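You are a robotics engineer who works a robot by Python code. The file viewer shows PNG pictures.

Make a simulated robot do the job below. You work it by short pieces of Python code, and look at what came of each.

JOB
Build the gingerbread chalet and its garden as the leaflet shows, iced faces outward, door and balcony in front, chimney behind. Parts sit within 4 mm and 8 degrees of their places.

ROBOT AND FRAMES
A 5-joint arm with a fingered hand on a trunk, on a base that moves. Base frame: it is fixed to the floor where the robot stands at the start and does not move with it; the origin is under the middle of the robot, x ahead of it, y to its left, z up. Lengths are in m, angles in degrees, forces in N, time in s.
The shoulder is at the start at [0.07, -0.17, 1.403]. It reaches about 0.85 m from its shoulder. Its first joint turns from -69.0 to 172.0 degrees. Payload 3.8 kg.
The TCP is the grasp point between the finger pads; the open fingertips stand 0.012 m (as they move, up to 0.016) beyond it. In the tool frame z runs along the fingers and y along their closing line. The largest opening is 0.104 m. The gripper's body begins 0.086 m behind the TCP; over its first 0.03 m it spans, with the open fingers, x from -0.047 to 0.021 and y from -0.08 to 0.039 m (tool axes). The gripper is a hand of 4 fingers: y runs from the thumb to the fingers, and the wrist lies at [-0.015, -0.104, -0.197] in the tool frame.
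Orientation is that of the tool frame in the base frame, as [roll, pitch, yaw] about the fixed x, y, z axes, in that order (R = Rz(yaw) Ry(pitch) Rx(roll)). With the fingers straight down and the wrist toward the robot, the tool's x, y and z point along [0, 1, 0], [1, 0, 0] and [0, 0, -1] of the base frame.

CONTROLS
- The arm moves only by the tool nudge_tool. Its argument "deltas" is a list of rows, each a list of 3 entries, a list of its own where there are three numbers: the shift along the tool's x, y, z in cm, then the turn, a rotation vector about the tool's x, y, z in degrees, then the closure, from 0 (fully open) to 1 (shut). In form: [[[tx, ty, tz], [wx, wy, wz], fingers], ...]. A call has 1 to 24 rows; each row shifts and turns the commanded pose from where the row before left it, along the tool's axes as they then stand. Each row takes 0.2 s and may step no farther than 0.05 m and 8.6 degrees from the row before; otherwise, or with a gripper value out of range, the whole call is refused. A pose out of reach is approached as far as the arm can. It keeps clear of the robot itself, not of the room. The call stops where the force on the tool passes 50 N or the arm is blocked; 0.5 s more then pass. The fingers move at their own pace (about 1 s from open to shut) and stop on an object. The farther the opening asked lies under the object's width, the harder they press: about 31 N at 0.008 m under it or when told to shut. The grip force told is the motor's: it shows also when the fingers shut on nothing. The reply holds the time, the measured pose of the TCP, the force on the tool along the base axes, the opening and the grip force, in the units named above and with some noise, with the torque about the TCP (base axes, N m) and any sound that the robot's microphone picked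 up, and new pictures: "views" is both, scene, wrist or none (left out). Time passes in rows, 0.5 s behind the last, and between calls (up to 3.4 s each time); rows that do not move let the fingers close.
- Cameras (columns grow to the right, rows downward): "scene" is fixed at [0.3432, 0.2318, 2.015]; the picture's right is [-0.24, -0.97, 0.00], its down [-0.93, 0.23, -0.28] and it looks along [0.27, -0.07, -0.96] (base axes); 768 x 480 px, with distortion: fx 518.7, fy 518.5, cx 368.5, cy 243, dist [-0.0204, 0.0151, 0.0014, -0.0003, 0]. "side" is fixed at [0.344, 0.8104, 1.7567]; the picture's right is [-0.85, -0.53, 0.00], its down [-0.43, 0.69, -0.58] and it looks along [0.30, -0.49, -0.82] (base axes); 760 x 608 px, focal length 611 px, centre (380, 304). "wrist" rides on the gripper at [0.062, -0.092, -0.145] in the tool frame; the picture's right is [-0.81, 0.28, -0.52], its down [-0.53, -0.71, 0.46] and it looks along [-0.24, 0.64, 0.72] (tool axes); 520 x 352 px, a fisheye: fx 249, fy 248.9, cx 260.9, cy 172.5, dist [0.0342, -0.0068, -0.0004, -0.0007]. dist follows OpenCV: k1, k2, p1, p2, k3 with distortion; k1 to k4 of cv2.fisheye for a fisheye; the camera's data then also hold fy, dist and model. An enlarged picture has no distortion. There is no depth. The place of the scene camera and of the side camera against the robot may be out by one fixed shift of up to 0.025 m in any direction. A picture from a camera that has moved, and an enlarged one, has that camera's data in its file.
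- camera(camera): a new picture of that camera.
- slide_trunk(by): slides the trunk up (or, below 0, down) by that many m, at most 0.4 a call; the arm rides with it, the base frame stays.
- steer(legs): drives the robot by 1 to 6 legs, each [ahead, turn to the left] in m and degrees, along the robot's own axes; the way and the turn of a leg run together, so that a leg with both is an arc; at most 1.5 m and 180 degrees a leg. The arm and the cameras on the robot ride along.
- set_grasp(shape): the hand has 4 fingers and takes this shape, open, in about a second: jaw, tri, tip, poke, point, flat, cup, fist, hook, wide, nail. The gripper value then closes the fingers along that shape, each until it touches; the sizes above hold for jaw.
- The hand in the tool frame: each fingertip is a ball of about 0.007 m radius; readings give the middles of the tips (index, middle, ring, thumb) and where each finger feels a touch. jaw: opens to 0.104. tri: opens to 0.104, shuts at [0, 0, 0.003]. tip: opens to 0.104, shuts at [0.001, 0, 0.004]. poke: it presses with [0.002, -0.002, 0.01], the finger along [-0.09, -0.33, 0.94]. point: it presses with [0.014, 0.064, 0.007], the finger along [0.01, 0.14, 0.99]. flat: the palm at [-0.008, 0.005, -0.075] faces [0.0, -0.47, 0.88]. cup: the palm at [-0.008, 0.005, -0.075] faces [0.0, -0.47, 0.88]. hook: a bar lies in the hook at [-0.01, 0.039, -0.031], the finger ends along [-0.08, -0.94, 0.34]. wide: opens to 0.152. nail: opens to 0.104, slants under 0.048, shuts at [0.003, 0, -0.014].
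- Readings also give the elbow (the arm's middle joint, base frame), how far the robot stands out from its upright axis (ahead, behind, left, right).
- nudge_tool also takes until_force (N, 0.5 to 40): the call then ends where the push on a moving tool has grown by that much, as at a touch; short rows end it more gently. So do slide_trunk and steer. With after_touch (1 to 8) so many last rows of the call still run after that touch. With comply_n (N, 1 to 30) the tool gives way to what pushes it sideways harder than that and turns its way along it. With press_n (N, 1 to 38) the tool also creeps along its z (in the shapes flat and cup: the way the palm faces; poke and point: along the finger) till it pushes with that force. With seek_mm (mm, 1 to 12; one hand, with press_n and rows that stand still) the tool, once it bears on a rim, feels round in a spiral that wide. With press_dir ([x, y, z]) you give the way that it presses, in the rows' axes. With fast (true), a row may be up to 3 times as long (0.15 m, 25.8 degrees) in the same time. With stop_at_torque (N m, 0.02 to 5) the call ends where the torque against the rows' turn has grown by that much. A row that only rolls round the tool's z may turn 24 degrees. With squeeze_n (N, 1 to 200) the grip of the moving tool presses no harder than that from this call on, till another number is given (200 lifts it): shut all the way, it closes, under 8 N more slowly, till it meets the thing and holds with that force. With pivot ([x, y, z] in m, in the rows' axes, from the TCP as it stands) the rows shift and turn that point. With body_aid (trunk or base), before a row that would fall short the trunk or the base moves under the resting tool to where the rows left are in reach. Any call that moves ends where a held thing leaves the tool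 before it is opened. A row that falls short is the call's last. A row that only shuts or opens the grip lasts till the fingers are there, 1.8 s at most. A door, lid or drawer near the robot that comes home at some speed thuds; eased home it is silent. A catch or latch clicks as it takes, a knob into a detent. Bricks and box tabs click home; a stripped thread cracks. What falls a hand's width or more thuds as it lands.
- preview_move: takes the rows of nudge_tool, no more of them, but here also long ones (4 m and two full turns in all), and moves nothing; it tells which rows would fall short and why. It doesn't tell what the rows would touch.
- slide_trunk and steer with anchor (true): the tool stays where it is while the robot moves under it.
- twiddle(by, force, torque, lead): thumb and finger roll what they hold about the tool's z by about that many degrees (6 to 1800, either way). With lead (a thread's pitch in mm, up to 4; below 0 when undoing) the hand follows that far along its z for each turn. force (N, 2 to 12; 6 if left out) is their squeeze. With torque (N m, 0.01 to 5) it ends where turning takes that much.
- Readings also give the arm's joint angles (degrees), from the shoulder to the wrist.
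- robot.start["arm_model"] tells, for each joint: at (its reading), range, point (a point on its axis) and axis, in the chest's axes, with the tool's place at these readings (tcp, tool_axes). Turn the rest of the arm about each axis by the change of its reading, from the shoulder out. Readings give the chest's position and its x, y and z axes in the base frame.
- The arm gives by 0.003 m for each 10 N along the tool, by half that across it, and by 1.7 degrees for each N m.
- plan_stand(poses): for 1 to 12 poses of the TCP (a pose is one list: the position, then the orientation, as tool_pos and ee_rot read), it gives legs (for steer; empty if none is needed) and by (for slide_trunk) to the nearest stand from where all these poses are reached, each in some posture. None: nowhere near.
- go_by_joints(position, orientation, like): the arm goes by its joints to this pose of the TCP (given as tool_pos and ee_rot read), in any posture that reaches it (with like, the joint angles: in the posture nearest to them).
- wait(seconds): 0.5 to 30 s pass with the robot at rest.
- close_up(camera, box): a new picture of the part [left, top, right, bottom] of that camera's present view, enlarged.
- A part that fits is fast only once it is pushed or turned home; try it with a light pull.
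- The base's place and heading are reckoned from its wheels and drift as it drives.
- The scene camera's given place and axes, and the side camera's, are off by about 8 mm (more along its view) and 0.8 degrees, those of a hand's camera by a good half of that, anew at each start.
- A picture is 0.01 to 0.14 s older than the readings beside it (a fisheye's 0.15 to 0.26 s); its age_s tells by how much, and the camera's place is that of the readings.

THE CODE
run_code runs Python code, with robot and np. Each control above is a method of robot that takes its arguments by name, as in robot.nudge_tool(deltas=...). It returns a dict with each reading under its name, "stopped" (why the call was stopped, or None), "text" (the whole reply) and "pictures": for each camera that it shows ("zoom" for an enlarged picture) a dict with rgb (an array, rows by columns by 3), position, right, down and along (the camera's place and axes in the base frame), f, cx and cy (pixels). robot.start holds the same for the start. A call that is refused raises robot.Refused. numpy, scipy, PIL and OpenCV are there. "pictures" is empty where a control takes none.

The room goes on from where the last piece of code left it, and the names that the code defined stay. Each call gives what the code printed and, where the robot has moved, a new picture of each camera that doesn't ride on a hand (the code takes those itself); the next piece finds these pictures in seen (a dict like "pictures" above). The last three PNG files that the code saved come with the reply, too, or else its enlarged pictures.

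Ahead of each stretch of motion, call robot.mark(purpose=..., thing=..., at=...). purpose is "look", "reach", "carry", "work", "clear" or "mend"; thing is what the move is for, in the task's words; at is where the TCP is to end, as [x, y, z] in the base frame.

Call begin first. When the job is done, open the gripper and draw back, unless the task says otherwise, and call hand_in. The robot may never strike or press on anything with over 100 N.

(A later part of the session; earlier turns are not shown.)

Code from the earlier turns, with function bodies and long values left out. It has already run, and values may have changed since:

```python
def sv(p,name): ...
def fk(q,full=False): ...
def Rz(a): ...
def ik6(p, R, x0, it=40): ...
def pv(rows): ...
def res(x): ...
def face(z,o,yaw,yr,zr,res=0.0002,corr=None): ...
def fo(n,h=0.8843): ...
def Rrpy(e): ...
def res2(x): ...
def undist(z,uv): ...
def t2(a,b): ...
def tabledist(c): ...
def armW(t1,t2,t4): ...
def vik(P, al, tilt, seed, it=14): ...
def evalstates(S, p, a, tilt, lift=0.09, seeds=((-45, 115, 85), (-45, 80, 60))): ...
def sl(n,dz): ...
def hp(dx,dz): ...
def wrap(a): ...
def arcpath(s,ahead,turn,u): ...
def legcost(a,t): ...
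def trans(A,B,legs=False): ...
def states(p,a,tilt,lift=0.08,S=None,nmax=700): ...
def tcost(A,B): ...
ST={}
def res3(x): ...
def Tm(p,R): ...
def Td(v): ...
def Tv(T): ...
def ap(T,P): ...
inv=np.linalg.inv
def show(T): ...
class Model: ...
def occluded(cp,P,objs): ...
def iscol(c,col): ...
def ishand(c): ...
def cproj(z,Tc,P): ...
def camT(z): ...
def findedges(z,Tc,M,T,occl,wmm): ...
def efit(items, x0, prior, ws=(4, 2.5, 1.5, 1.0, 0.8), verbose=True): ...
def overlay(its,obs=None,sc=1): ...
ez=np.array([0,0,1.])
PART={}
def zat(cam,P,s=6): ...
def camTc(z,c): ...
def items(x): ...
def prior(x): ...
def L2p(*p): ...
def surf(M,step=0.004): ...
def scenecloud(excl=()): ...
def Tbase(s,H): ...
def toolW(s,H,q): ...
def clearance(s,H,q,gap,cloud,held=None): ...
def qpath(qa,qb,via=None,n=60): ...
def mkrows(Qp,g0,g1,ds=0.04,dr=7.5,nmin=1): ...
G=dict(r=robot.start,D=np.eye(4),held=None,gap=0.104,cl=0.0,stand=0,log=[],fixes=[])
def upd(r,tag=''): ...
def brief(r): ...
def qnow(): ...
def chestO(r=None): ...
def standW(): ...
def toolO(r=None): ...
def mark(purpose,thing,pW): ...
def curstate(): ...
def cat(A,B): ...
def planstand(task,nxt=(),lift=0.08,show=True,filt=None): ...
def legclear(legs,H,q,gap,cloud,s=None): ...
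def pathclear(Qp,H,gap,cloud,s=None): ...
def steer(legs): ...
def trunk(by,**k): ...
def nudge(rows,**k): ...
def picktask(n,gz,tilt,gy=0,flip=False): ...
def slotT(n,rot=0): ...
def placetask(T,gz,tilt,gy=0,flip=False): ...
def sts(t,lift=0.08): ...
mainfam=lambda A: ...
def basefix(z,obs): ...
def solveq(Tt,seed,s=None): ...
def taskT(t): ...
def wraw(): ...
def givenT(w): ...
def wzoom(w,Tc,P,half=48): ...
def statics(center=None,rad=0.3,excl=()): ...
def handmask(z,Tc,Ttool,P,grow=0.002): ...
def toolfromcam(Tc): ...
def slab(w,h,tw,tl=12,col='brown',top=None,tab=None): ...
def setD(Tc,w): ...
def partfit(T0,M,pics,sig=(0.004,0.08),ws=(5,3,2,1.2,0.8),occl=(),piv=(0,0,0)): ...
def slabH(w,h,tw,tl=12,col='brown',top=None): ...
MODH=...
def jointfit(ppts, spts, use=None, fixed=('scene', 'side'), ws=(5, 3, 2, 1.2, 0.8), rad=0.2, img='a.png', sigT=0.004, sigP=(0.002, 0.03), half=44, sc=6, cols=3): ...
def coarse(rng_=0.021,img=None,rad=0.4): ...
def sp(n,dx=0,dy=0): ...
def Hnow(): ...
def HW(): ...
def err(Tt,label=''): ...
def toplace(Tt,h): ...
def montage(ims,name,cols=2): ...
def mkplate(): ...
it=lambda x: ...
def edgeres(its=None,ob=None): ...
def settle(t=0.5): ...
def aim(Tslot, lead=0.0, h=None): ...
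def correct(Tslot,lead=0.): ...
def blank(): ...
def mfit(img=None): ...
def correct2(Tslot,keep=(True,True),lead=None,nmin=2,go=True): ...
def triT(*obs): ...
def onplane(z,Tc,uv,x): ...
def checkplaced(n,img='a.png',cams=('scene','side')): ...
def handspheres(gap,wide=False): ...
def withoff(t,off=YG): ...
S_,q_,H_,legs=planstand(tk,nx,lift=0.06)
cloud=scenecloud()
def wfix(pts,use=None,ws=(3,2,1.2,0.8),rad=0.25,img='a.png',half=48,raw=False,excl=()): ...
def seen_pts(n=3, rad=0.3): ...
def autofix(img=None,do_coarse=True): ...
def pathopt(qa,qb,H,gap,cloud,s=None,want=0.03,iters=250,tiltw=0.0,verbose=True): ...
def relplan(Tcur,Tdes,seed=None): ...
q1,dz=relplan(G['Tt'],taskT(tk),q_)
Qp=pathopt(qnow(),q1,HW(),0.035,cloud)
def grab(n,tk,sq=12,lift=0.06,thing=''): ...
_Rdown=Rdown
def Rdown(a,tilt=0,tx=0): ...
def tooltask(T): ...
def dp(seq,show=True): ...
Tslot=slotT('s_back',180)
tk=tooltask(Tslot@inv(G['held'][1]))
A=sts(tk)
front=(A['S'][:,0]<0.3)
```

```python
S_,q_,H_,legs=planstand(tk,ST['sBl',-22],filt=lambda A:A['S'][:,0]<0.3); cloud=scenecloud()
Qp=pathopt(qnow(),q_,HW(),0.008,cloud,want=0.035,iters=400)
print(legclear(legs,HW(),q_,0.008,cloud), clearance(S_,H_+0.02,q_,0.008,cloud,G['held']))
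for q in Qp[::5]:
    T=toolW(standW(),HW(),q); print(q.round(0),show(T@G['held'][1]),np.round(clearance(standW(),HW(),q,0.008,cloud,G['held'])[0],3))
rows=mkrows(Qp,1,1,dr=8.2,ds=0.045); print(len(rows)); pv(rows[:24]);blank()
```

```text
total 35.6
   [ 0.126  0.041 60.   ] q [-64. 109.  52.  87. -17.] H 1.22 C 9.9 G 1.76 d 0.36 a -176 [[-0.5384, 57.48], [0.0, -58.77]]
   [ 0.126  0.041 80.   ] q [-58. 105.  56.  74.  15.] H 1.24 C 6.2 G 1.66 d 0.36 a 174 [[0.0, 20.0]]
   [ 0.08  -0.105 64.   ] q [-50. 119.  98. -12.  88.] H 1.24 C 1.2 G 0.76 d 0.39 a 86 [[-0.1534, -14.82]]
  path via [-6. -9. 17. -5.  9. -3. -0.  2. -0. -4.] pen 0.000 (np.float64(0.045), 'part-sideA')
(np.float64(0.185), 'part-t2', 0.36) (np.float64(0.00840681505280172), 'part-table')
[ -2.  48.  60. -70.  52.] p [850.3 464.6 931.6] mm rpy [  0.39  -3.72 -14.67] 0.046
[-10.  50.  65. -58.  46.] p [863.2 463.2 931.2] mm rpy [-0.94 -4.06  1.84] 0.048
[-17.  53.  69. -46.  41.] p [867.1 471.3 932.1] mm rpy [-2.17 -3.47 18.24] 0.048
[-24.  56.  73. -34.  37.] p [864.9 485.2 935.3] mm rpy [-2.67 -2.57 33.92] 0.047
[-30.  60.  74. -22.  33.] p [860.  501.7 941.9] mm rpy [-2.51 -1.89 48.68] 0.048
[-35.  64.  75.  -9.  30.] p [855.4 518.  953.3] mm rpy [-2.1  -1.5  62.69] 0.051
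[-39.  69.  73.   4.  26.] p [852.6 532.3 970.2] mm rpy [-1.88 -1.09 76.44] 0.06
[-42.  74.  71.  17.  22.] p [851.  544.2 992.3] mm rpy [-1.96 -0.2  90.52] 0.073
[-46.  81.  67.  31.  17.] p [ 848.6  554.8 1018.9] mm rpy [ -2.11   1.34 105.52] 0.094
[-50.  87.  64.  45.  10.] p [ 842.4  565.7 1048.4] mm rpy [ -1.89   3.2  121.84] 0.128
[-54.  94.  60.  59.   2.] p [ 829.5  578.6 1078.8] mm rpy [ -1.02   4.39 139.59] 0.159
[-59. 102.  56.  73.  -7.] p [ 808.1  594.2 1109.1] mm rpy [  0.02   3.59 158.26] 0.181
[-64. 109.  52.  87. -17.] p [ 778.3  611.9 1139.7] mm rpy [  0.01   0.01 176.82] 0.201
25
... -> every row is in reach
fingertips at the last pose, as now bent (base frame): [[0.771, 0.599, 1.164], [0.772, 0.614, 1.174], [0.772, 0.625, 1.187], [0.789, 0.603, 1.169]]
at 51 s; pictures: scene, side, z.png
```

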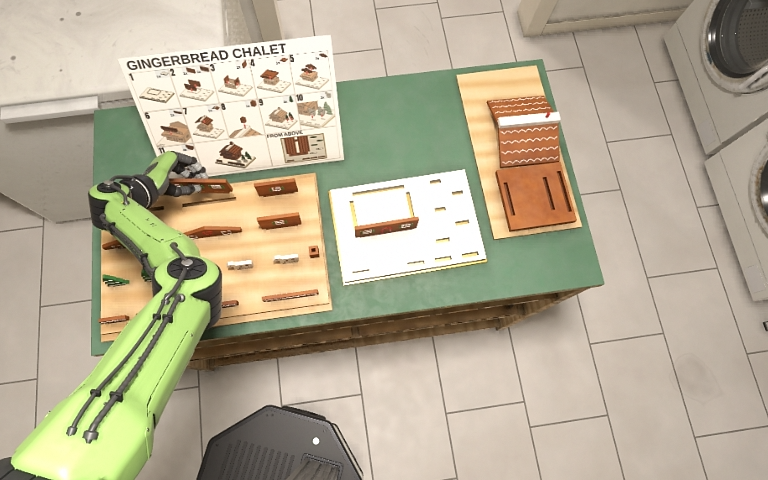

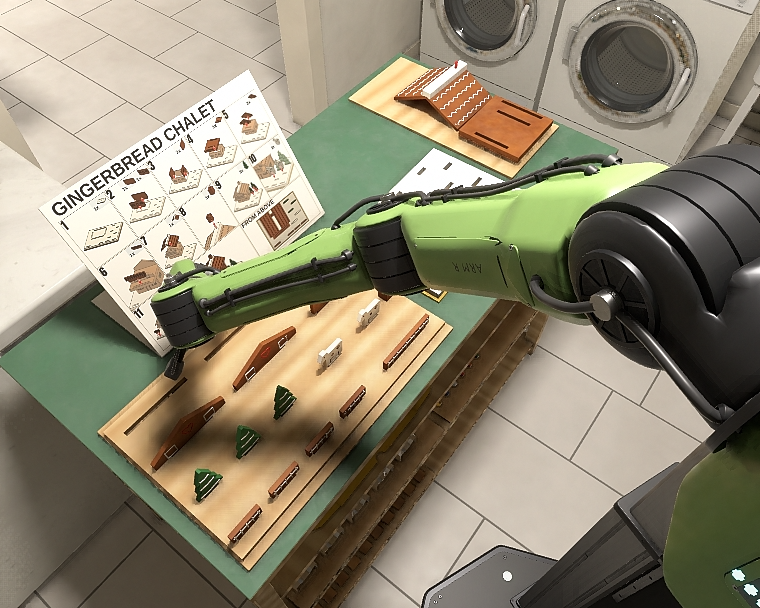

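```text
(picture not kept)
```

```python
def legcost(a,t): return np.where((np.abs(a)<0.004)&(np.abs(t)<2.1),0,0.9+np.hypot(np.abs(a)/0.2,np.abs(t)/35)+np.abs(t)/120)
S_,q_,H_,legs=planstand(tk,ST['sBl',-22],filt=lambda A:(A['S'][:,0]<0.3)&(A['q'][:,0]>-60.8))
Qp=pathopt(qnow(),q_,HW(),0.008,cloud,want=0.04,iters=400); lc=legclear(legs,HW(),q_,0.008,cloud); print(lc)
rows=mkrows(Qp,1,1,dr=8.5,ds=0.045); print(len(rows), max(np.linalg.norm(r_[1]) for r_ in rows))
assert pathclear(Qp,HW(),0.008,cloud)[0]>0.03 and lc[2]>0.345
mark('carry','back wall',tk['p'])
r=nudge(rows)
if not r['stopped']: steer(legs); coarse(img='a.png')
```

```text
total 37.2
   [ 0.119 -0.019 64.   ] q [-60. 109.  52.  87. -11.] H 1.20 C 8.9 G 1.99 d 0.36 a -176 [[0.0, 28.1], [-0.5758, 0.0], [0.0, -25.4]]
   [ 0.129  0.071 80.   ] q [-61. 102.  57.  72.  11.] H 1.27 C 6.0 G 1.39 d 0.36 a 174 [[0.0, 23.8], [0.0901, -7.8]]
   [ 0.08  -0.105 68.   ] q [-50. 110.  97. -13.  83.] H 1.27 C 1.1 G 0.75 d 0.39 a 86 [[-0.1828, -11.12]]
  path via [ -8. -10.  17. -12.   9.   3.  -2.   4. -14.  11.] pen 0.000 (np.float64(0.046), 'part-sideA')
(np.float64(0.204), 'part-t2', 0.36)
24 8.305480226934502
 t 55.8 stop None pos [0.7847, 0.6179, 1.195] F [0.7, 0.5, -1.2] M [0.02, -0.01, 0.01] gap 0.0015 grip 12.2 q [-60.4 109.4  51.2  87.6 -11.4] H 1.4872 {'touch': [[0.0073, 0.0017, 0.0039], [-0.0095, 0.0008, 0.0027], [-0.0256, -0.0032, -0.0001], [0.0002, -0.0067, 0.0034]], "joints allow a turn about the tool's z of": [0.0, 0.0]}
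 t 62.2 stop None pos [0.7764, 0.0786, 1.1951] F [0.3, 0.3, -0.9] M [0.02, -0.01, 0.03] gap 0.0026 grip 11.4 q [-60.3 109.2  51.3  87.5 -11.5] H 1.4872 {'touch': [[0.0071, 0.0022, 0.0048], [-0.0087, 0.0004, 0.0024], [-0.0261, -0.003, -0.0006], [-0.0005, -0.0069, 0.0027]]}
 stand [ 0.1203 -0.0102 63.7761]
  coarse -1.3 -7.0 0.0 score 23.2 next 20.2 n 1290
at 62 s; pictures: scene, side, a.png
```

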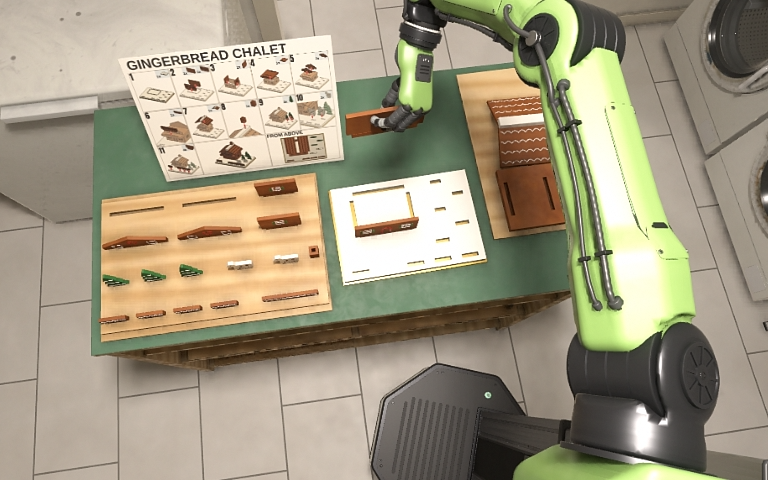

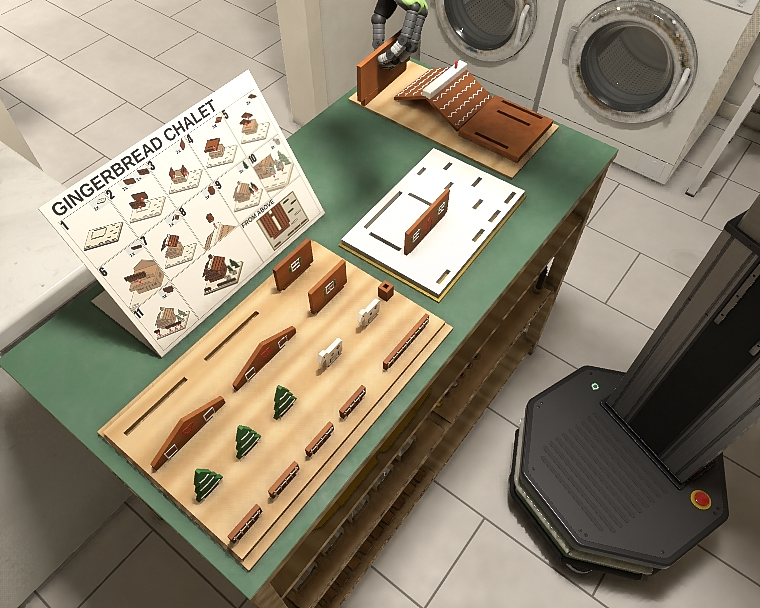

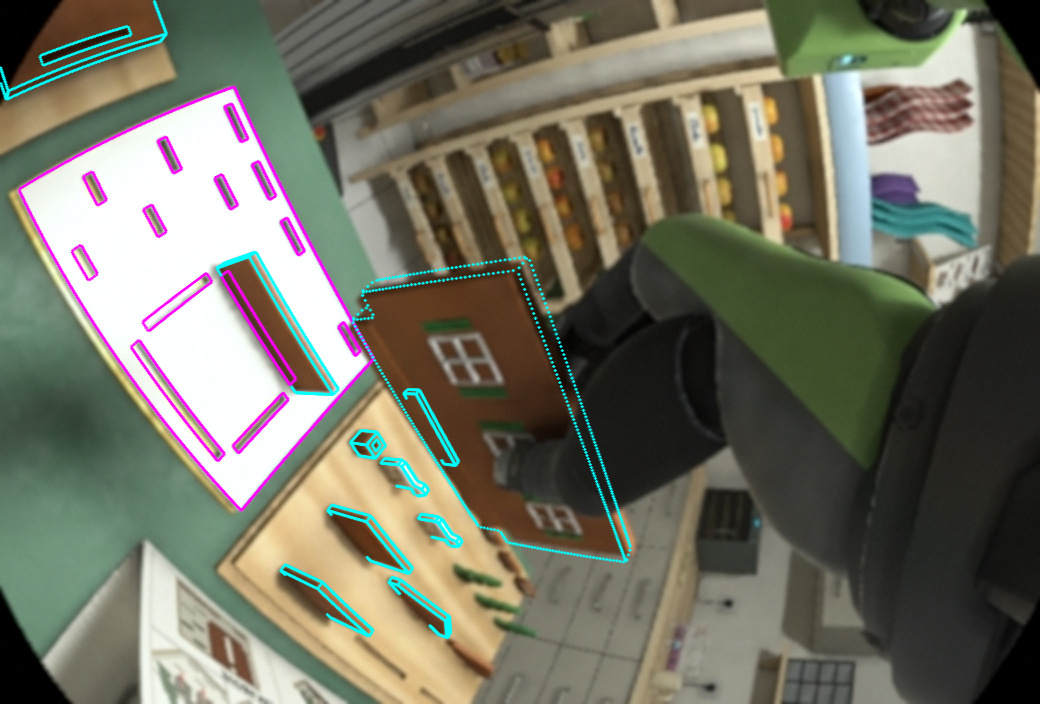

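```python
WP=[[0,0.06,0.0],[0,0.06,0.05],[0,-0.04,0.01]]
jointfit(WP,[sp('s_right'),sp('s_back',0,0.04)],use=('plate','wfront'),ws=(5,3,2,1.2,0.8),rad=0.3); err(Tslot)
q1,dz,Tdes=toplace(aim(Tslot,0),0.0); print(q1-qnow(),dz)
```

```text
edges wr:52/96 0.22 wr:90/100 0.10 wr:84/91 0.09 sc:212/241 0.26 si:284/306 0.26 wr:199/199 0.11 wr:138/142 0.06 wr:448/503 0.06 wr:62/72 0.10 wr:461/495 0.06 wr:4/6 0.13
  dtool [-0.6 -1.8  0.8] [ 0.22  0.04 -0.03] dgrip [-0.1 -0.6 -0.2] [-0.64  0.6   2.04] sd [0.09 0.09 0.12] [0.07 0.07 0.04]
  tool p [ 778.    77.3 1196.4] mm rpy [-175.61   34.98  -83.53] | D [ 2.2 -1.3  0.8] 0.03 tilt res [0.22 0.04]
  part p [ 780.1   78.8 1159.4] mm rpy [ -0.99   0.37 177.5 ] | in tool p [20.2  0.2 31. ] mm rpy [-145.78   -1.08   97.12]
  ERR  p [ -0.7   2.3 289.5] mm rpy [-0.99  0.37  1.98] | tab ends [ -2.84  62.05 276.47] [  1.31 -57.86 278.54]
[ 0.4248 -0.1746  0.5839 -1.0802  2.3033] -0.2877653137859878
at 62 s; pictures: a.png
```

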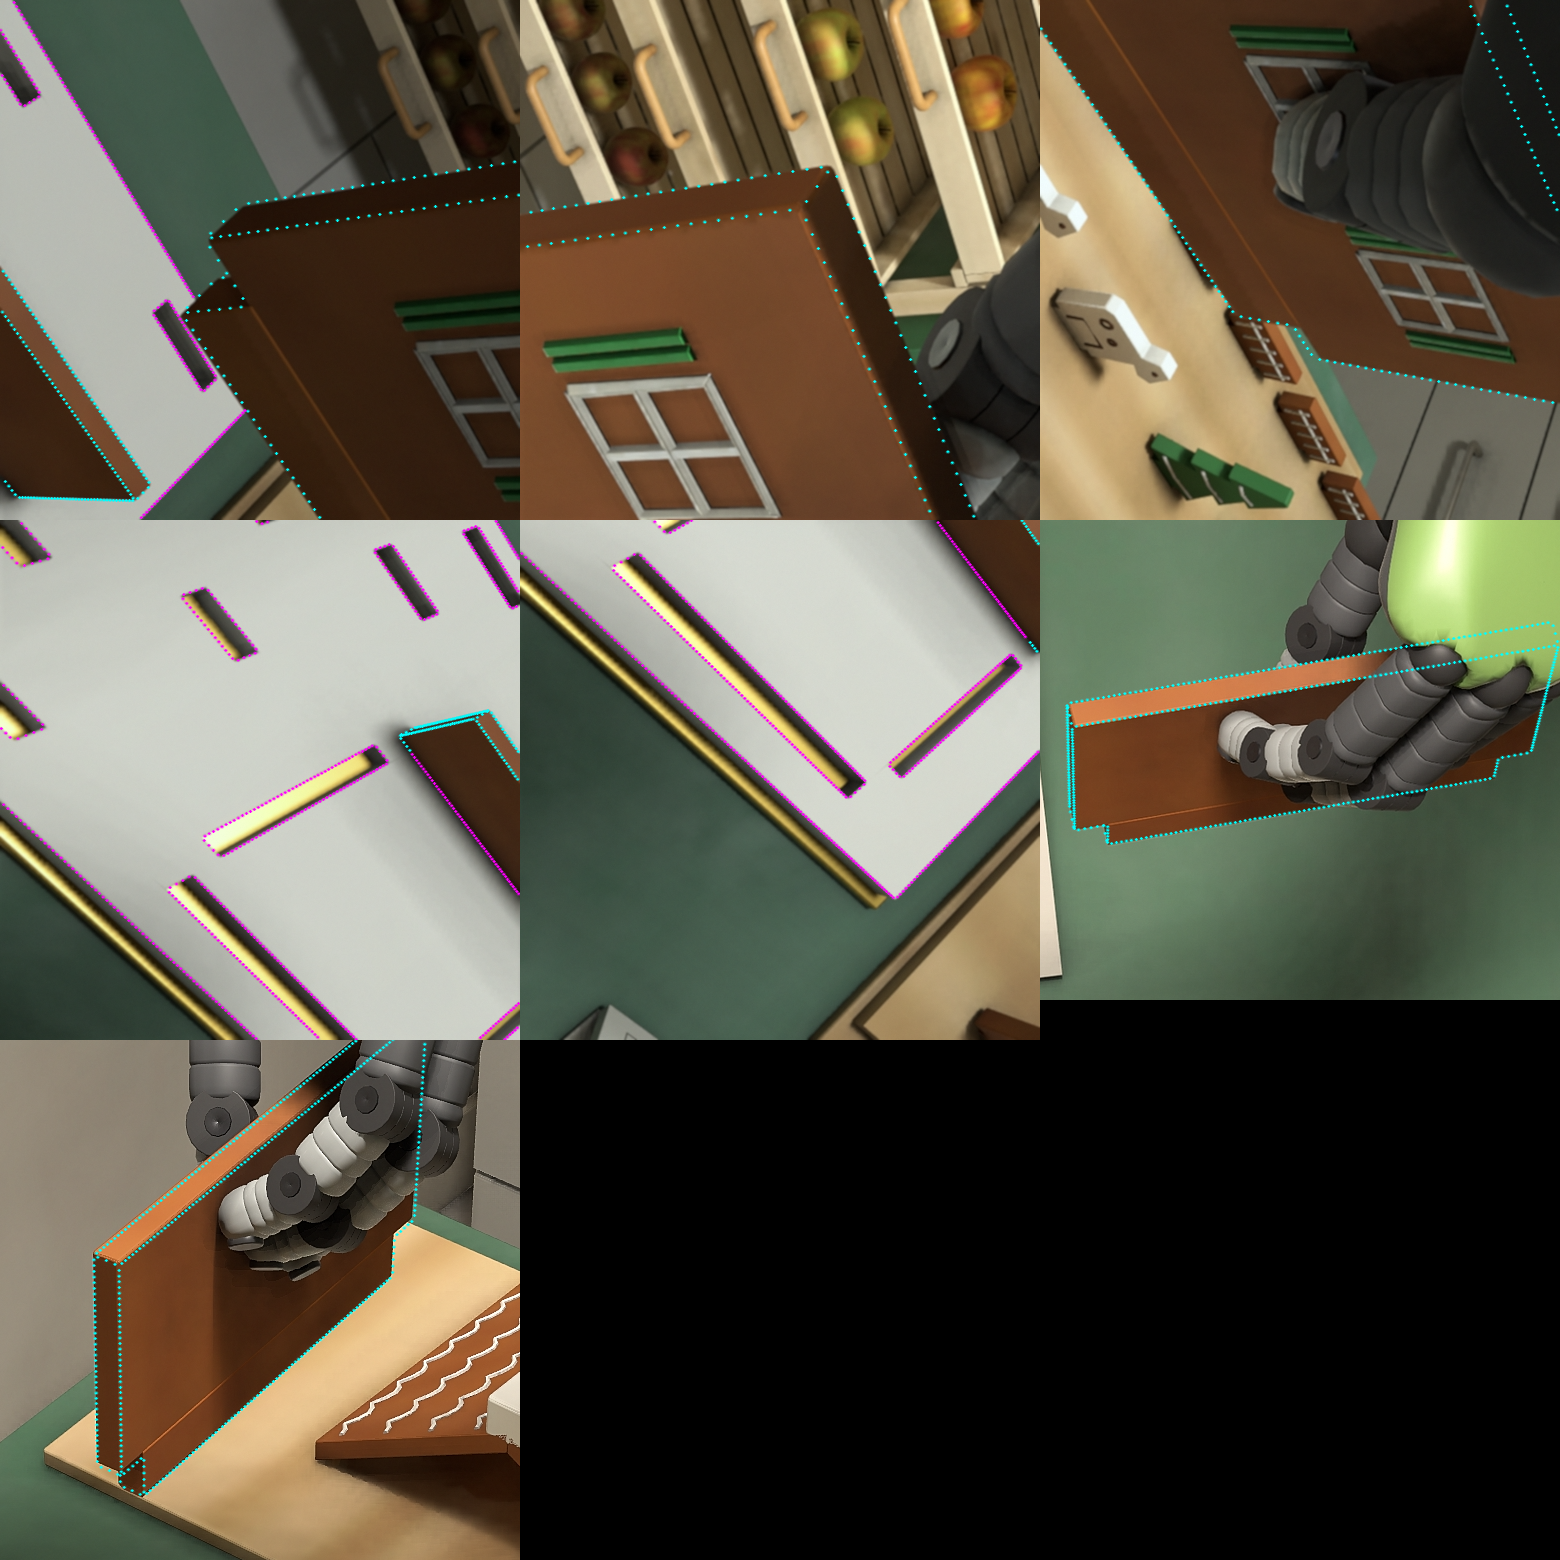

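```python
def mfit(img=None,ws=(3,2,1.2,0.8,0.6),**k):
    jointfit(WP,SP,use=USE,ws=ws,img=img,**k); 
    if img is None: blank()
    return err(Tslot)
SP=[sp('s_right',0.01),sp('s_back',0.01,-0.04),sp('s_tree3')]; USE=('plate','wfront')
print(pathclear(np.array([qnow()]),HW()-0.268,0.008,cloud))
trunk(-0.268); settle(); mfit('a.png',ws=(4,2.5,1.5,1,0.7))
```

```text
(np.float64(0.01), 'part-table')
 t 65.8 stop None pos [0.7761, 0.08, 0.9263] F [-0.7, 0.4, 0.6] M [-0.02, 0.02, 0.03] gap 0.0024 grip 11.8 q [-60.3 109.2  51.2  87.6 -11.5] H 1.2192 {'touch': [[0.0071, 0.0012, 0.0037], [-0.0099, 0.0005, 0.0037], [-0.0269, -0.003, -0.0011], [-0.0001, -0.0067, 0.0035]]}
 t 66.3 stop None pos [0.7757, 0.0803, 0.9262] F [-0.8, 0.9, -0.1] M [-0.02, 0.0, 0.02] gap 0.0024 grip 11.6 q [-60.2 109.2  51.3  87.6 -11.5] H 1.2192 {'mean force': [-0.13, -0.02, -0.66], 'touch': [[0.0069, 0.0022, 0.004], [-0.0088, -0.0007, 0.0025], [-0.0281, -0.003, -0.0003], [0.0004, -0.007, 0.0031]]}
  edges wr:24/98 0.03 wr:66/108 0.06 wr:47/92 0.12 wr:29/85 0.03 wr:69/87 0.10 sc:141/229 0.07 si:151/306 0.08 wr:102/133 0.04 wr:54/54 0.14 wr:2/2 0.29 wr:112/122 0.07 wr:116/120 0.04 wr:7/22 0.03 wr:79/121 0.03 wr:153/153 0.18
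  dtool [-0.4 -0.8 -0.9] [0.01 0.11 0.07] dgrip [-0.2  0.3  0.4] [-0.79 -0.96 -1.55] sd [0.06 0.08 0.08] [0.08 0.08 0.05]
  tool p [778.4  77.8 928.3] mm rpy [-175.8    34.88  -83.59] | D [ 1.9 -3.1 -0.1] 0.11 tilt res [0.01 0.11]
  part p [779.9  79.3 891.8] mm rpy [ -1.66  -0.76 176.03] | in tool p [19.7  0.6 30.8] mm rpy [-146.61   -1.14   98.94]
  ERR  p [-0.5  1.7 21.8] mm rpy [-1.66 -0.76  0.51] | tab ends [-0.87 61.35  8.1 ] [  0.15 -58.6   11.58]
at 66 s; pictures: scene, side, a.png
```

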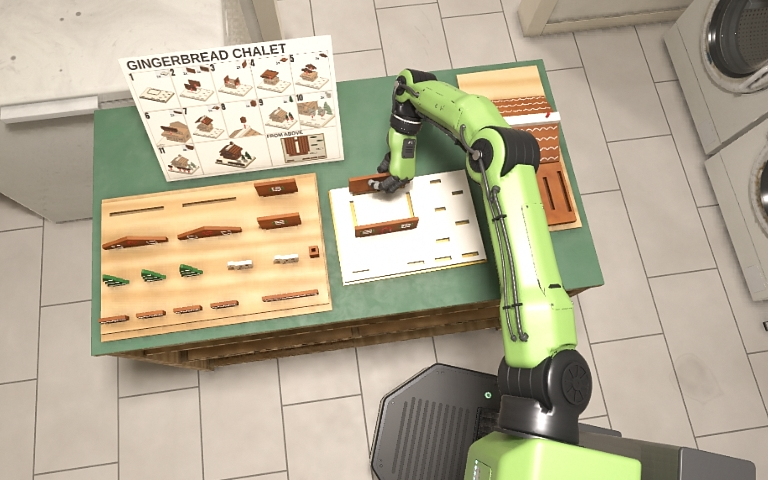

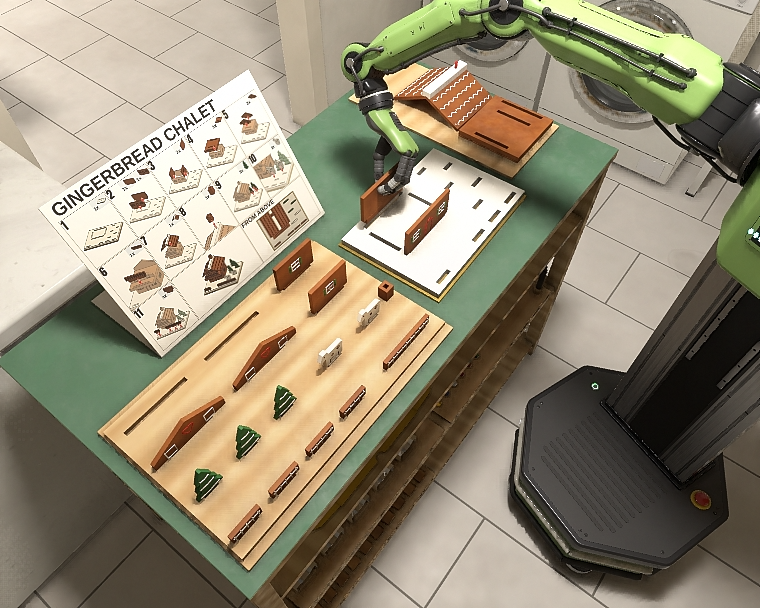

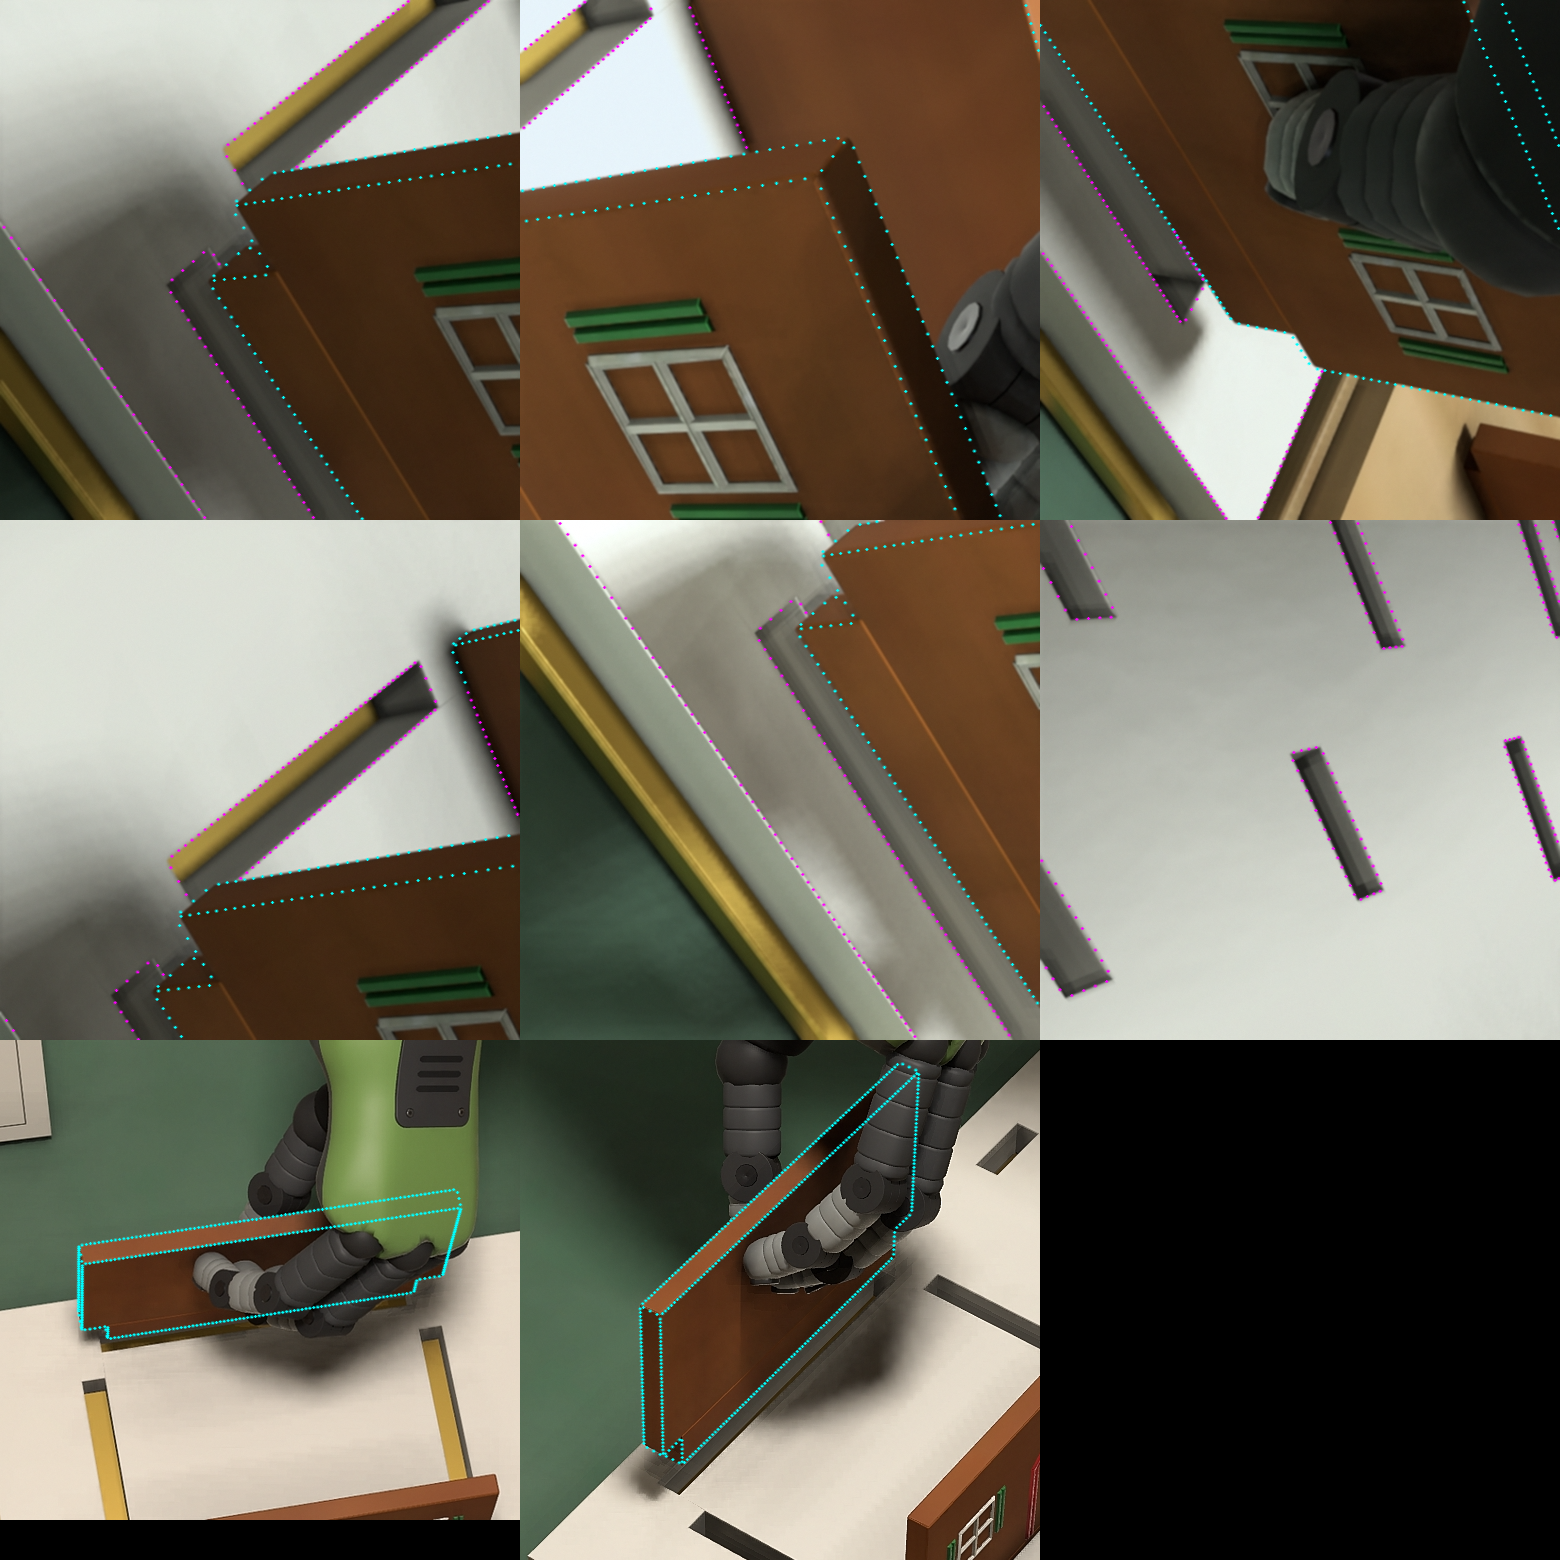

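```python
def good(a,b,tolx=0.55,toly=0.75):
    lead,trail=(a,b) if a[2]<b[2] else (b,a); y=(a[1]+b[1])/2
    return abs(lead[0])<tolx and abs(trail[0])<tolx+min(0.6,0.2*abs(a[2]-b[2])) and abs(y)<toly
def insert(thing,extra=0.0012):
    E=inv(Tslot)@G['Tp']; mark('carry',thing,G['Tt'][:3,3]-E[2,3]*ez); H0=Hnow()
    r=trunk(-(E[2,3]+extra),until_force=3); print('  sank %.1f of %.1f mm'%((H0-Hnow())*1000,E[2,3]*1000)); return H0-Hnow()-E[2,3]
correct2(Tslot); settle(); E,a,b=mfit()
if good(a,b): insert('back wall'); mfit()
```

```text
rows [[[-0.0343, 0.0058, 0.0685], [0.1457, 0.0155, 0.2077], 1.0], [[-0.0349, 0.0063, 0.0683], [0.1451, 0.015, 0.2082], 1.0]] trunk to seat -0.0211
 t 66.9 stop None pos [0.775, 0.0812, 0.9261] F [0.1, -0.4, 0.5] M [0.02, -0.01, -0.03] gap 0.0024 grip 11.6 q [-60.  109.   51.8  86.9 -11. ] H 1.2192 {'touch': [[0.0069, 0.0024, 0.0046], [-0.0093, 0.0003, 0.0026], [-0.0275, -0.0033, 0.0], [0.0003, -0.0066, 0.003]], "joints allow a turn about the tool's z of": [0.0, 0.0]}
 t 67.4 stop None pos [0.7752, 0.0811, 0.9262] F [0.4, -1.0, 0.1] M [0.0, 0.0, -0.01] gap 0.0024 grip 11.4 q [-60.  109.   51.8  86.9 -11.1] H 1.2192 {'mean force': [0.14, 0.11, -0.59], 'touch': [[0.0065, 0.0025, 0.004], [-0.0093, 0.0003, 0.0029], [-0.0272, -0.0034, -0.0001], [0.0004, -0.008, 0.0021]]}
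  edges wr:25/98 0.03 wr:64/107 0.03 wr:46/88 0.13 wr:30/86 0.05 wr:45/79 0.10 sc:134/229 0.07 si:151/309 0.07 wr:106/133 0.03 wr:52/53 0.15 wr:2/2 0.32 wr:115/115 0.07 wr:122/125 0.05 wr:8/24 0.05 wr:82/125 0.04 wr:145/145 0.14
  dtool [0.9 0.5 0.4] [ 0.15  0.11 -0.06] dgrip [-0.   0.   0.1] [-0.05  0.    0.02] sd [0.06 0.07 0.08] [0.08 0.08 0.06]
  tool p [778.   79.  927.1] mm rpy [-175.78   34.88  -84.09] | D [ 2.7 -1.8  0.3] 0.05 tilt res [0.15 0.11]
  part p [779.6  80.5 890.6] mm rpy [ -1.71  -0.74 175.54] | in tool p [19.7  0.5 30.7] mm rpy [-146.65   -1.13   98.92]
  ERR  p [-0.1  0.6 20.7] mm rpy [-1.71 -0.74  0.02] | tab ends [ 0.05 60.17  6.93] [  0.04 -59.78  10.5 ]
 t 69.4 stop None pos [0.7744, 0.0811, 0.905] F [1.5, 0.1, 1.1] M [-0.02, -0.02, 0.01] gap 0.0018 grip 11.7 q [-60.1 109.1  52.   86.5 -11.1] H 1.1972 {'touch': [[0.0066, 0.0015, 0.0041], [-0.0105, 0.0001, 0.0024], [-0.0261, -0.0031, 0.0001], [-0.0003, -0.0073, 0.0031]]}
  sank 22.0 of 20.7 mm
  edges wr:13/59 0.05 wr:67/107 0.01 wr:30/34 0.11 wr:26/85 0.02 wr:11/19 0.30 sc:73/132 0.05 si:141/223 0.08 wr:68/117 0.04 wr:77/79 0.04 wr:121/140 0.05 wr:112/114 0.04 wr:8/23 0.02 wr:66/104 0.07 wr:117/117 0.13
  dtool [ 0.4 -0.5 -0.3] [ 0.13  0.03 -0.02] dgrip [ 0.3 -0.2 -0.3] [1.78 0.48 0.2 ] sd [0.22 0.17 0.12] [0.14 0.19 0.08]
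  tool p [778.   79.4 906.1] mm rpy [-175.54   34.77  -84.  ] | D [ 3.1 -2.  -0. ] 0.02 tilt res [0.13 0.03]
  part p [779.7  80.  869.4] mm rpy [  0.14  -0.04 175.68] | in tool p [20.6  0.7 30.4] mm rpy [-144.87   -1.41   98.48]
  ERR  p [-0.2  1.1 -0.5] mm rpy [ 0.14 -0.04  0.16] | tab ends [ -0.36  61.1  -12.36] [ -0.02 -58.9  -12.65]
at 69 s; pictures: scene, side, z.png
```

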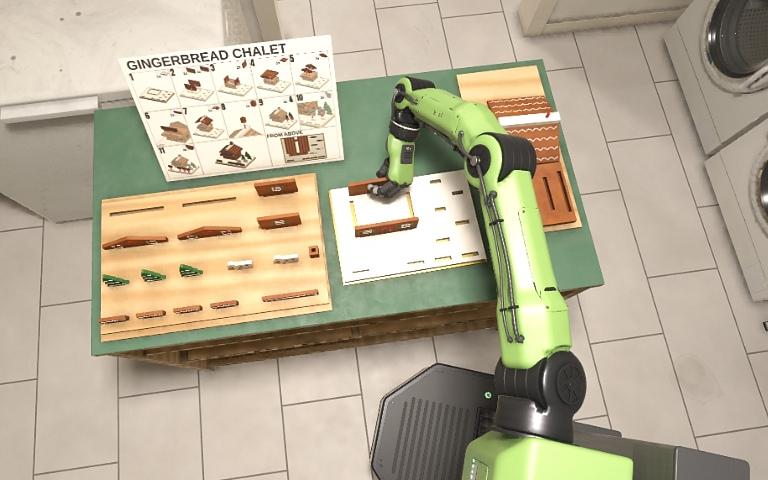

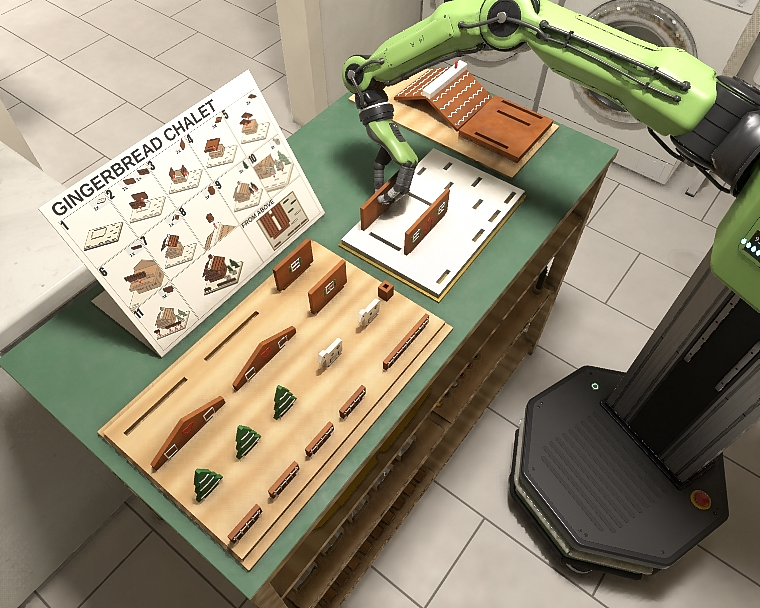

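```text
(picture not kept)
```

```python
def release(n,thing,cl=0.66,up=0.08):
    mark('clear',thing,G['Tt'][:3,3]+up*ez); nudge([[[0,0,0],[0,0,0],cl]])
    PART[n].update(where='placed',T=Tslot.copy(),goal=Tslot.copy()); G['held']=None
release('wback','back wall')
cloud=scenecloud()
best=[]
for tB in (-18,-25):
    pB=withoff(picktask('sideB',0.041,tB,flip=True),0.002); lB=sts(withoff(placetask(slotT('s_left',-90),0.041,tB,flip=True),0.002),0.09)
    for tA in (0,12):
        pA=sts(withoff(picktask('sideA',0.045,tA),0.002)); lA=sts(withoff(placetask(slotT('s_right',90),0.045,tA),0.002),0.09)
        print(tB,tA); S_,q_,H_,legs=planstand(pB,[lB,pA,lA],filt=lambda A:(A['q'][:,0]>-61))
blank()
```

```text
t 70.8 stop None pos [0.7742, 0.0809, 0.9046] F [0.2, 0.0, -0.1] M [0.01, -0.01, 0.0] gap 0.0339 grip 0.1 q [-60.1 109.   52.1  86.5 -11.1] H 1.1972 {'mean force': [0.29, 0.33, 0.39], "joints allow a turn about the tool's z of": [0.0, 0.0]}
-18 0
total 33.4
   [ 0.137  0.038 81.235] q [-60. 107.  57.  73.  18.] H 1.25 C 6.8 G 1.57 d 0.35 a 174 [[0.06, 17.5]]
   [ 0.123  0.011 68.   ] q [-49.  83.  97. -10.  59.] H 1.37 C 2.2 G 0.88 d 0.36 a 86 [[0.0, -26.33], [-0.0308, 13.09]]
   [ 0.123  0.011 72.   ] q [ 23.  37.  56. -68.  67.] H 1.40 C 8.1 G 1.77 d 0.36 a -6 []
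   [ 0.08  -0.105 68.   ] q [-54.  93.  78.  22.  78.] H 1.34 C 1.5 G 0.86 d 0.39 a 86 [[-0.1237, -3.73]]
-18 12
total 33.4
   [ 0.137  0.038 81.235] q [-60. 107.  57.  73.  18.] H 1.25 C 6.8 G 1.57 d 0.35 a 174 [[0.06, 17.5]]
   [ 0.144  0.492 44.   ] q [-55.  74.  51.  52.  30.] H 1.38 C 2.2 G 1.01 d 0.39 a 86 [[0.455, 15.89], [0.0, -53.12]]
   [ 0.144  0.492 48.   ] q [-56.  86.  81. -14. 137.] H 1.38 C 1.4 G 0.76 d 0.39 a -6 []
   [ 0.08  -0.105 84.   ] q [-55.  75.  53.  48.  81.] H 1.38 C 2.2 G 0.99 d 0.39 a 86 [[0.0, 35.8], [-0.6, 0.2]]
-25 0
total 32.5
   [ 0.142  0.053 81.235] q [-58. 101.  60.  68.  11.] H 1.27 C 5.0 G 1.31 d 0.35 a 174 [[0.075, 17.5]]
   [ 0.123  0.011 60.   ] q [-47.  97. 109. -22.  62.] H 1.30 C 2.3 G 0.93 d 0.36 a 86 [[0.0, -11.12], [-0.0455, -10.12]]
   [ 0.123  0.011 72.   ] q [ 23.  37.  56. -68.  67.] H 1.40 C 8.1 G 1.77 d 0.36 a -6 [[0.0, 12.0]]
   [ 0.08  -0.105 68.   ] q [-54.  93.  78.  22.  78.] H 1.34 C 1.5 G 0.86 d 0.39 a 86 [[-0.1237, -3.73]]
-25 12
total 32.2
   [ 0.14   0.053 83.735] q [-59.  97.  58.  69.   9.] H 1.28 C 5.2 G 1.27 d 0.35 a 174 [[0.075, 20.0]]
   [ 0.144  0.492 40.   ] q [-51.  73.  57.  44.  23.] H 1.39 C 1.9 G 0.92 d 0.39 a 86 [[0.4396, 11.59], [0.0, -55.33]]
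   [ 0.144  0.492 44.   ] q [-58.  94.  84. -15. 142.] H 1.35 C 1.6 G 0.65 d 0.39 a -6 []
   [ 0.08  -0.105 80.   ] q [-56.  80.  58.  46.  82.] H 1.37 C 2.1 G 0.97 d 0.39 a 86 [[0.0, 43.8], [-0.6005, -7.8]]
at 71 s; pictures: scene, side, z.png
```

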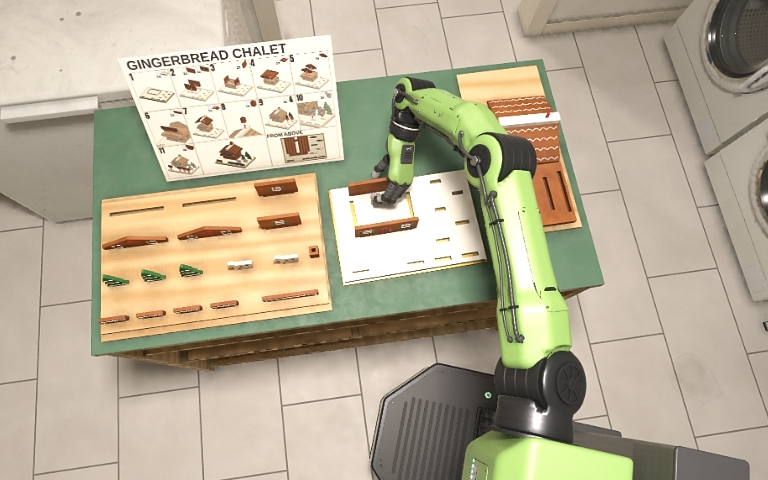

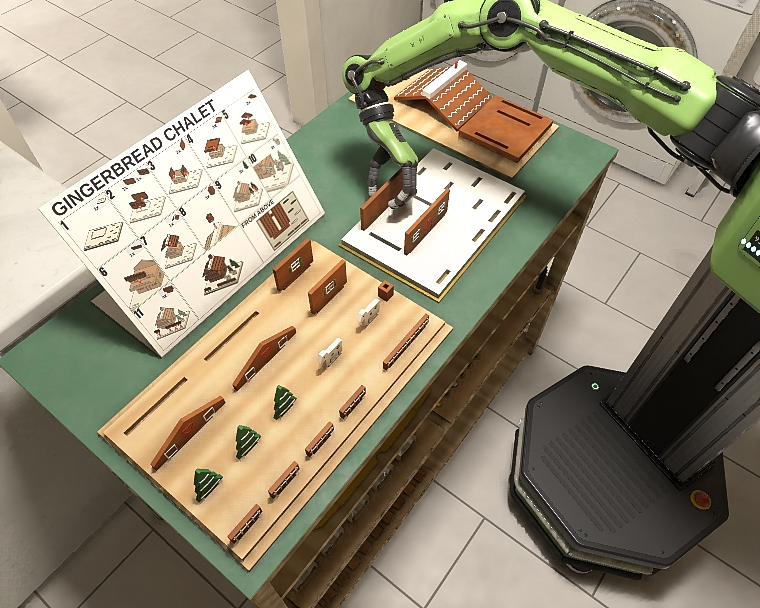

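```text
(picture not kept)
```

```python
tk=withoff(picktask('sideB',0.041,-25,flip=True),0.002); lB=sts(withoff(placetask(slotT('s_left',-90),0.041,-25,flip=True),0.002),0.09)
pA=sts(withoff(picktask('sideA',0.045,12),0.002)); lA=sts(withoff(placetask(slotT('s_right',90),0.045,12),0.002),0.09)
S_,q_,H_,legs=planstand(tk,[lB,pA,lA],filt=lambda A:(A['q'][:,0]>-61)&(tabledist(A['S'][:,:2])>0.355))
Hh=H_+0.05; print(legclear(legs,Hh,qnow(),0.104,cloud),pathclear(qpath(qnow(),q_),Hh,0.05,cloud,S_),clearance(S_,H_,q_,0.035,cloud))
trunk(Hh-HW()); checkplaced('wback',None)
mark('reach','side wall',tk['p'])
r=upd(robot.set_grasp(shape='tri')); print(r['fingertips'],r['finger_gap']); G['cl']=0
steer(legs); autofix()
q1,dz=relplan(G['Tt'],taskT(tk),q_); print(q1,dz)
Qp=pathopt(qnow(),q1,HW(),0.05,cloud,want=0.02)
nudge(mkrows(Qp,0,0.66)); settle(); print(G['r']['fingertips']); autofix(None,False); print('want',show(taskT(tk)))
sv(zat('side',G['Tt'][:3,3]+[0,0,0.02]),'a.png')
```

```text
total 32.9
   [ 0.129  0.025 91.235] q [-59.  91.  48.  75.  10.] H 1.28 C 6.0 G 1.45 d 0.36 a 174 [[0.045, 27.5]]
   [ 0.114  0.495 48.   ] q [-49.  68.  42.  55.  24.] H 1.39 C 2.7 G 1.18 d 0.42 a 86 [[0.4704, 0.0], [0.0, -43.83]]
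   [ 0.114  0.495 52.   ] q [-57.  84.  72.  -7. 139.] H 1.37 C 1.4 G 0.85 d 0.42 a -6 []
   [ 0.08  -0.105 84.   ] q [-55.  75.  53.  48.  81.] H 1.38 C 2.2 G 0.99 d 0.39 a 86 [[0.0, 37.52], [-0.601, -5.52]]
(np.float64(0.093), 'hand-wfront', 0.354) (np.float64(0.032), 'hand-sideB') (np.float64(0.012110426603008234), 'hand-sideB')
 t 73.0 stop None pos [0.775, 0.0798, 1.0377] F [1.4, 0.5, -0.6] M [0.0, 0.02, -0.03] gap 0.0341 grip 0.1 q [-60.  109.   51.9  86.9 -11.1] H 1.3322 {}
  edges sc:128/231 0.04 si:238/313 0.09
  PLACED wback p [-0.1  1.   0. ] mm rpy [0.11 0.25 0.14] sd [0.16 0.16 0.28] [0.14 0.15 0.07]
[[0.0089, 0.0582, 0.0025], [-0.0101, 0.0586, 0.0036], [-0.0251, -0.0067, -0.0508], [0.0006, -0.0596, 0.0015]] 0.0981
 t 75.8 stop None pos [0.6654, 0.4162, 1.0397] F [-0.1, 0.7, 0.2] M [-0.03, -0.02, 0.01] gap 0.0985 grip 0.0 q [-60.  109.1  51.7  87.  -11. ] H 1.3322 {}
 stand [ 0.1296  0.0239 91.1695]
  coarse -1.0 7.0 0.0 score 19.7 next 14.0 n 614
  wfix n 1094 med 0.13 x [-0.4 -0.5 -0.9] [-0.01 -0.08  0.21] sd [0.07 0.12 0.07]
  tool p [ 667.2  418.5 1040. ] mm rpy [-175.76   34.74  -56.45] | D [ 3.2  2.1 -0.9] 0.23 tilt res [-0.01 -0.08]
[-59.6592  91.1052  48.4054  74.8909   9.3634] -0.046611370407481534
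  path via [0. 0. 0. 0. 0. 0. 0. 0. 0. 0.] pen 0.000 (np.float64(0.03), 'hand-sideB')
 t 77.7 stop None pos [0.7446, 0.3131, 0.9599] F [0.5, -0.4, -0.4] M [-0.01, -0.04, -0.02] gap 0.0354 grip 0.1 q [-59.6  91.   48.4  74.9   9.3] H 1.3322 {"joints allow a turn about the tool's z of": [10.0, -10.0]}
 t 78.2 stop None pos [0.7445, 0.3132, 0.96] F [0.8, -0.3, -0.7] M [-0.02, -0.02, 0.03] gap 0.0361 grip 0.0 q [-59.6  91.1  48.5  74.9   9.2] H 1.3322 {'mean force': [0.18, 0.01, 0.04]}
[[0.0093, 0.0233, 0.0037], [-0.0091, 0.0254, 0.0036], [-0.0248, -0.0071, -0.0552], [0.0003, -0.026, 0.0028]]
  wfix n 670 med 0.12 x [ 0.3 -4.3  1.7] [ 0.14  0.19 -0.09] sd [0.05 0.1  0.1 ]
  tool p [747.9 311.9 960.4] mm rpy [179.96  25.31 -96.31] | D [ 3.  -1.   0.8] 0.14 tilt res [0.14 0.19]
want p [747.  314.7 912.6] mm rpy [-180.     25.    -96.16]
at 78 s; pictures: scene, side, a.png
```

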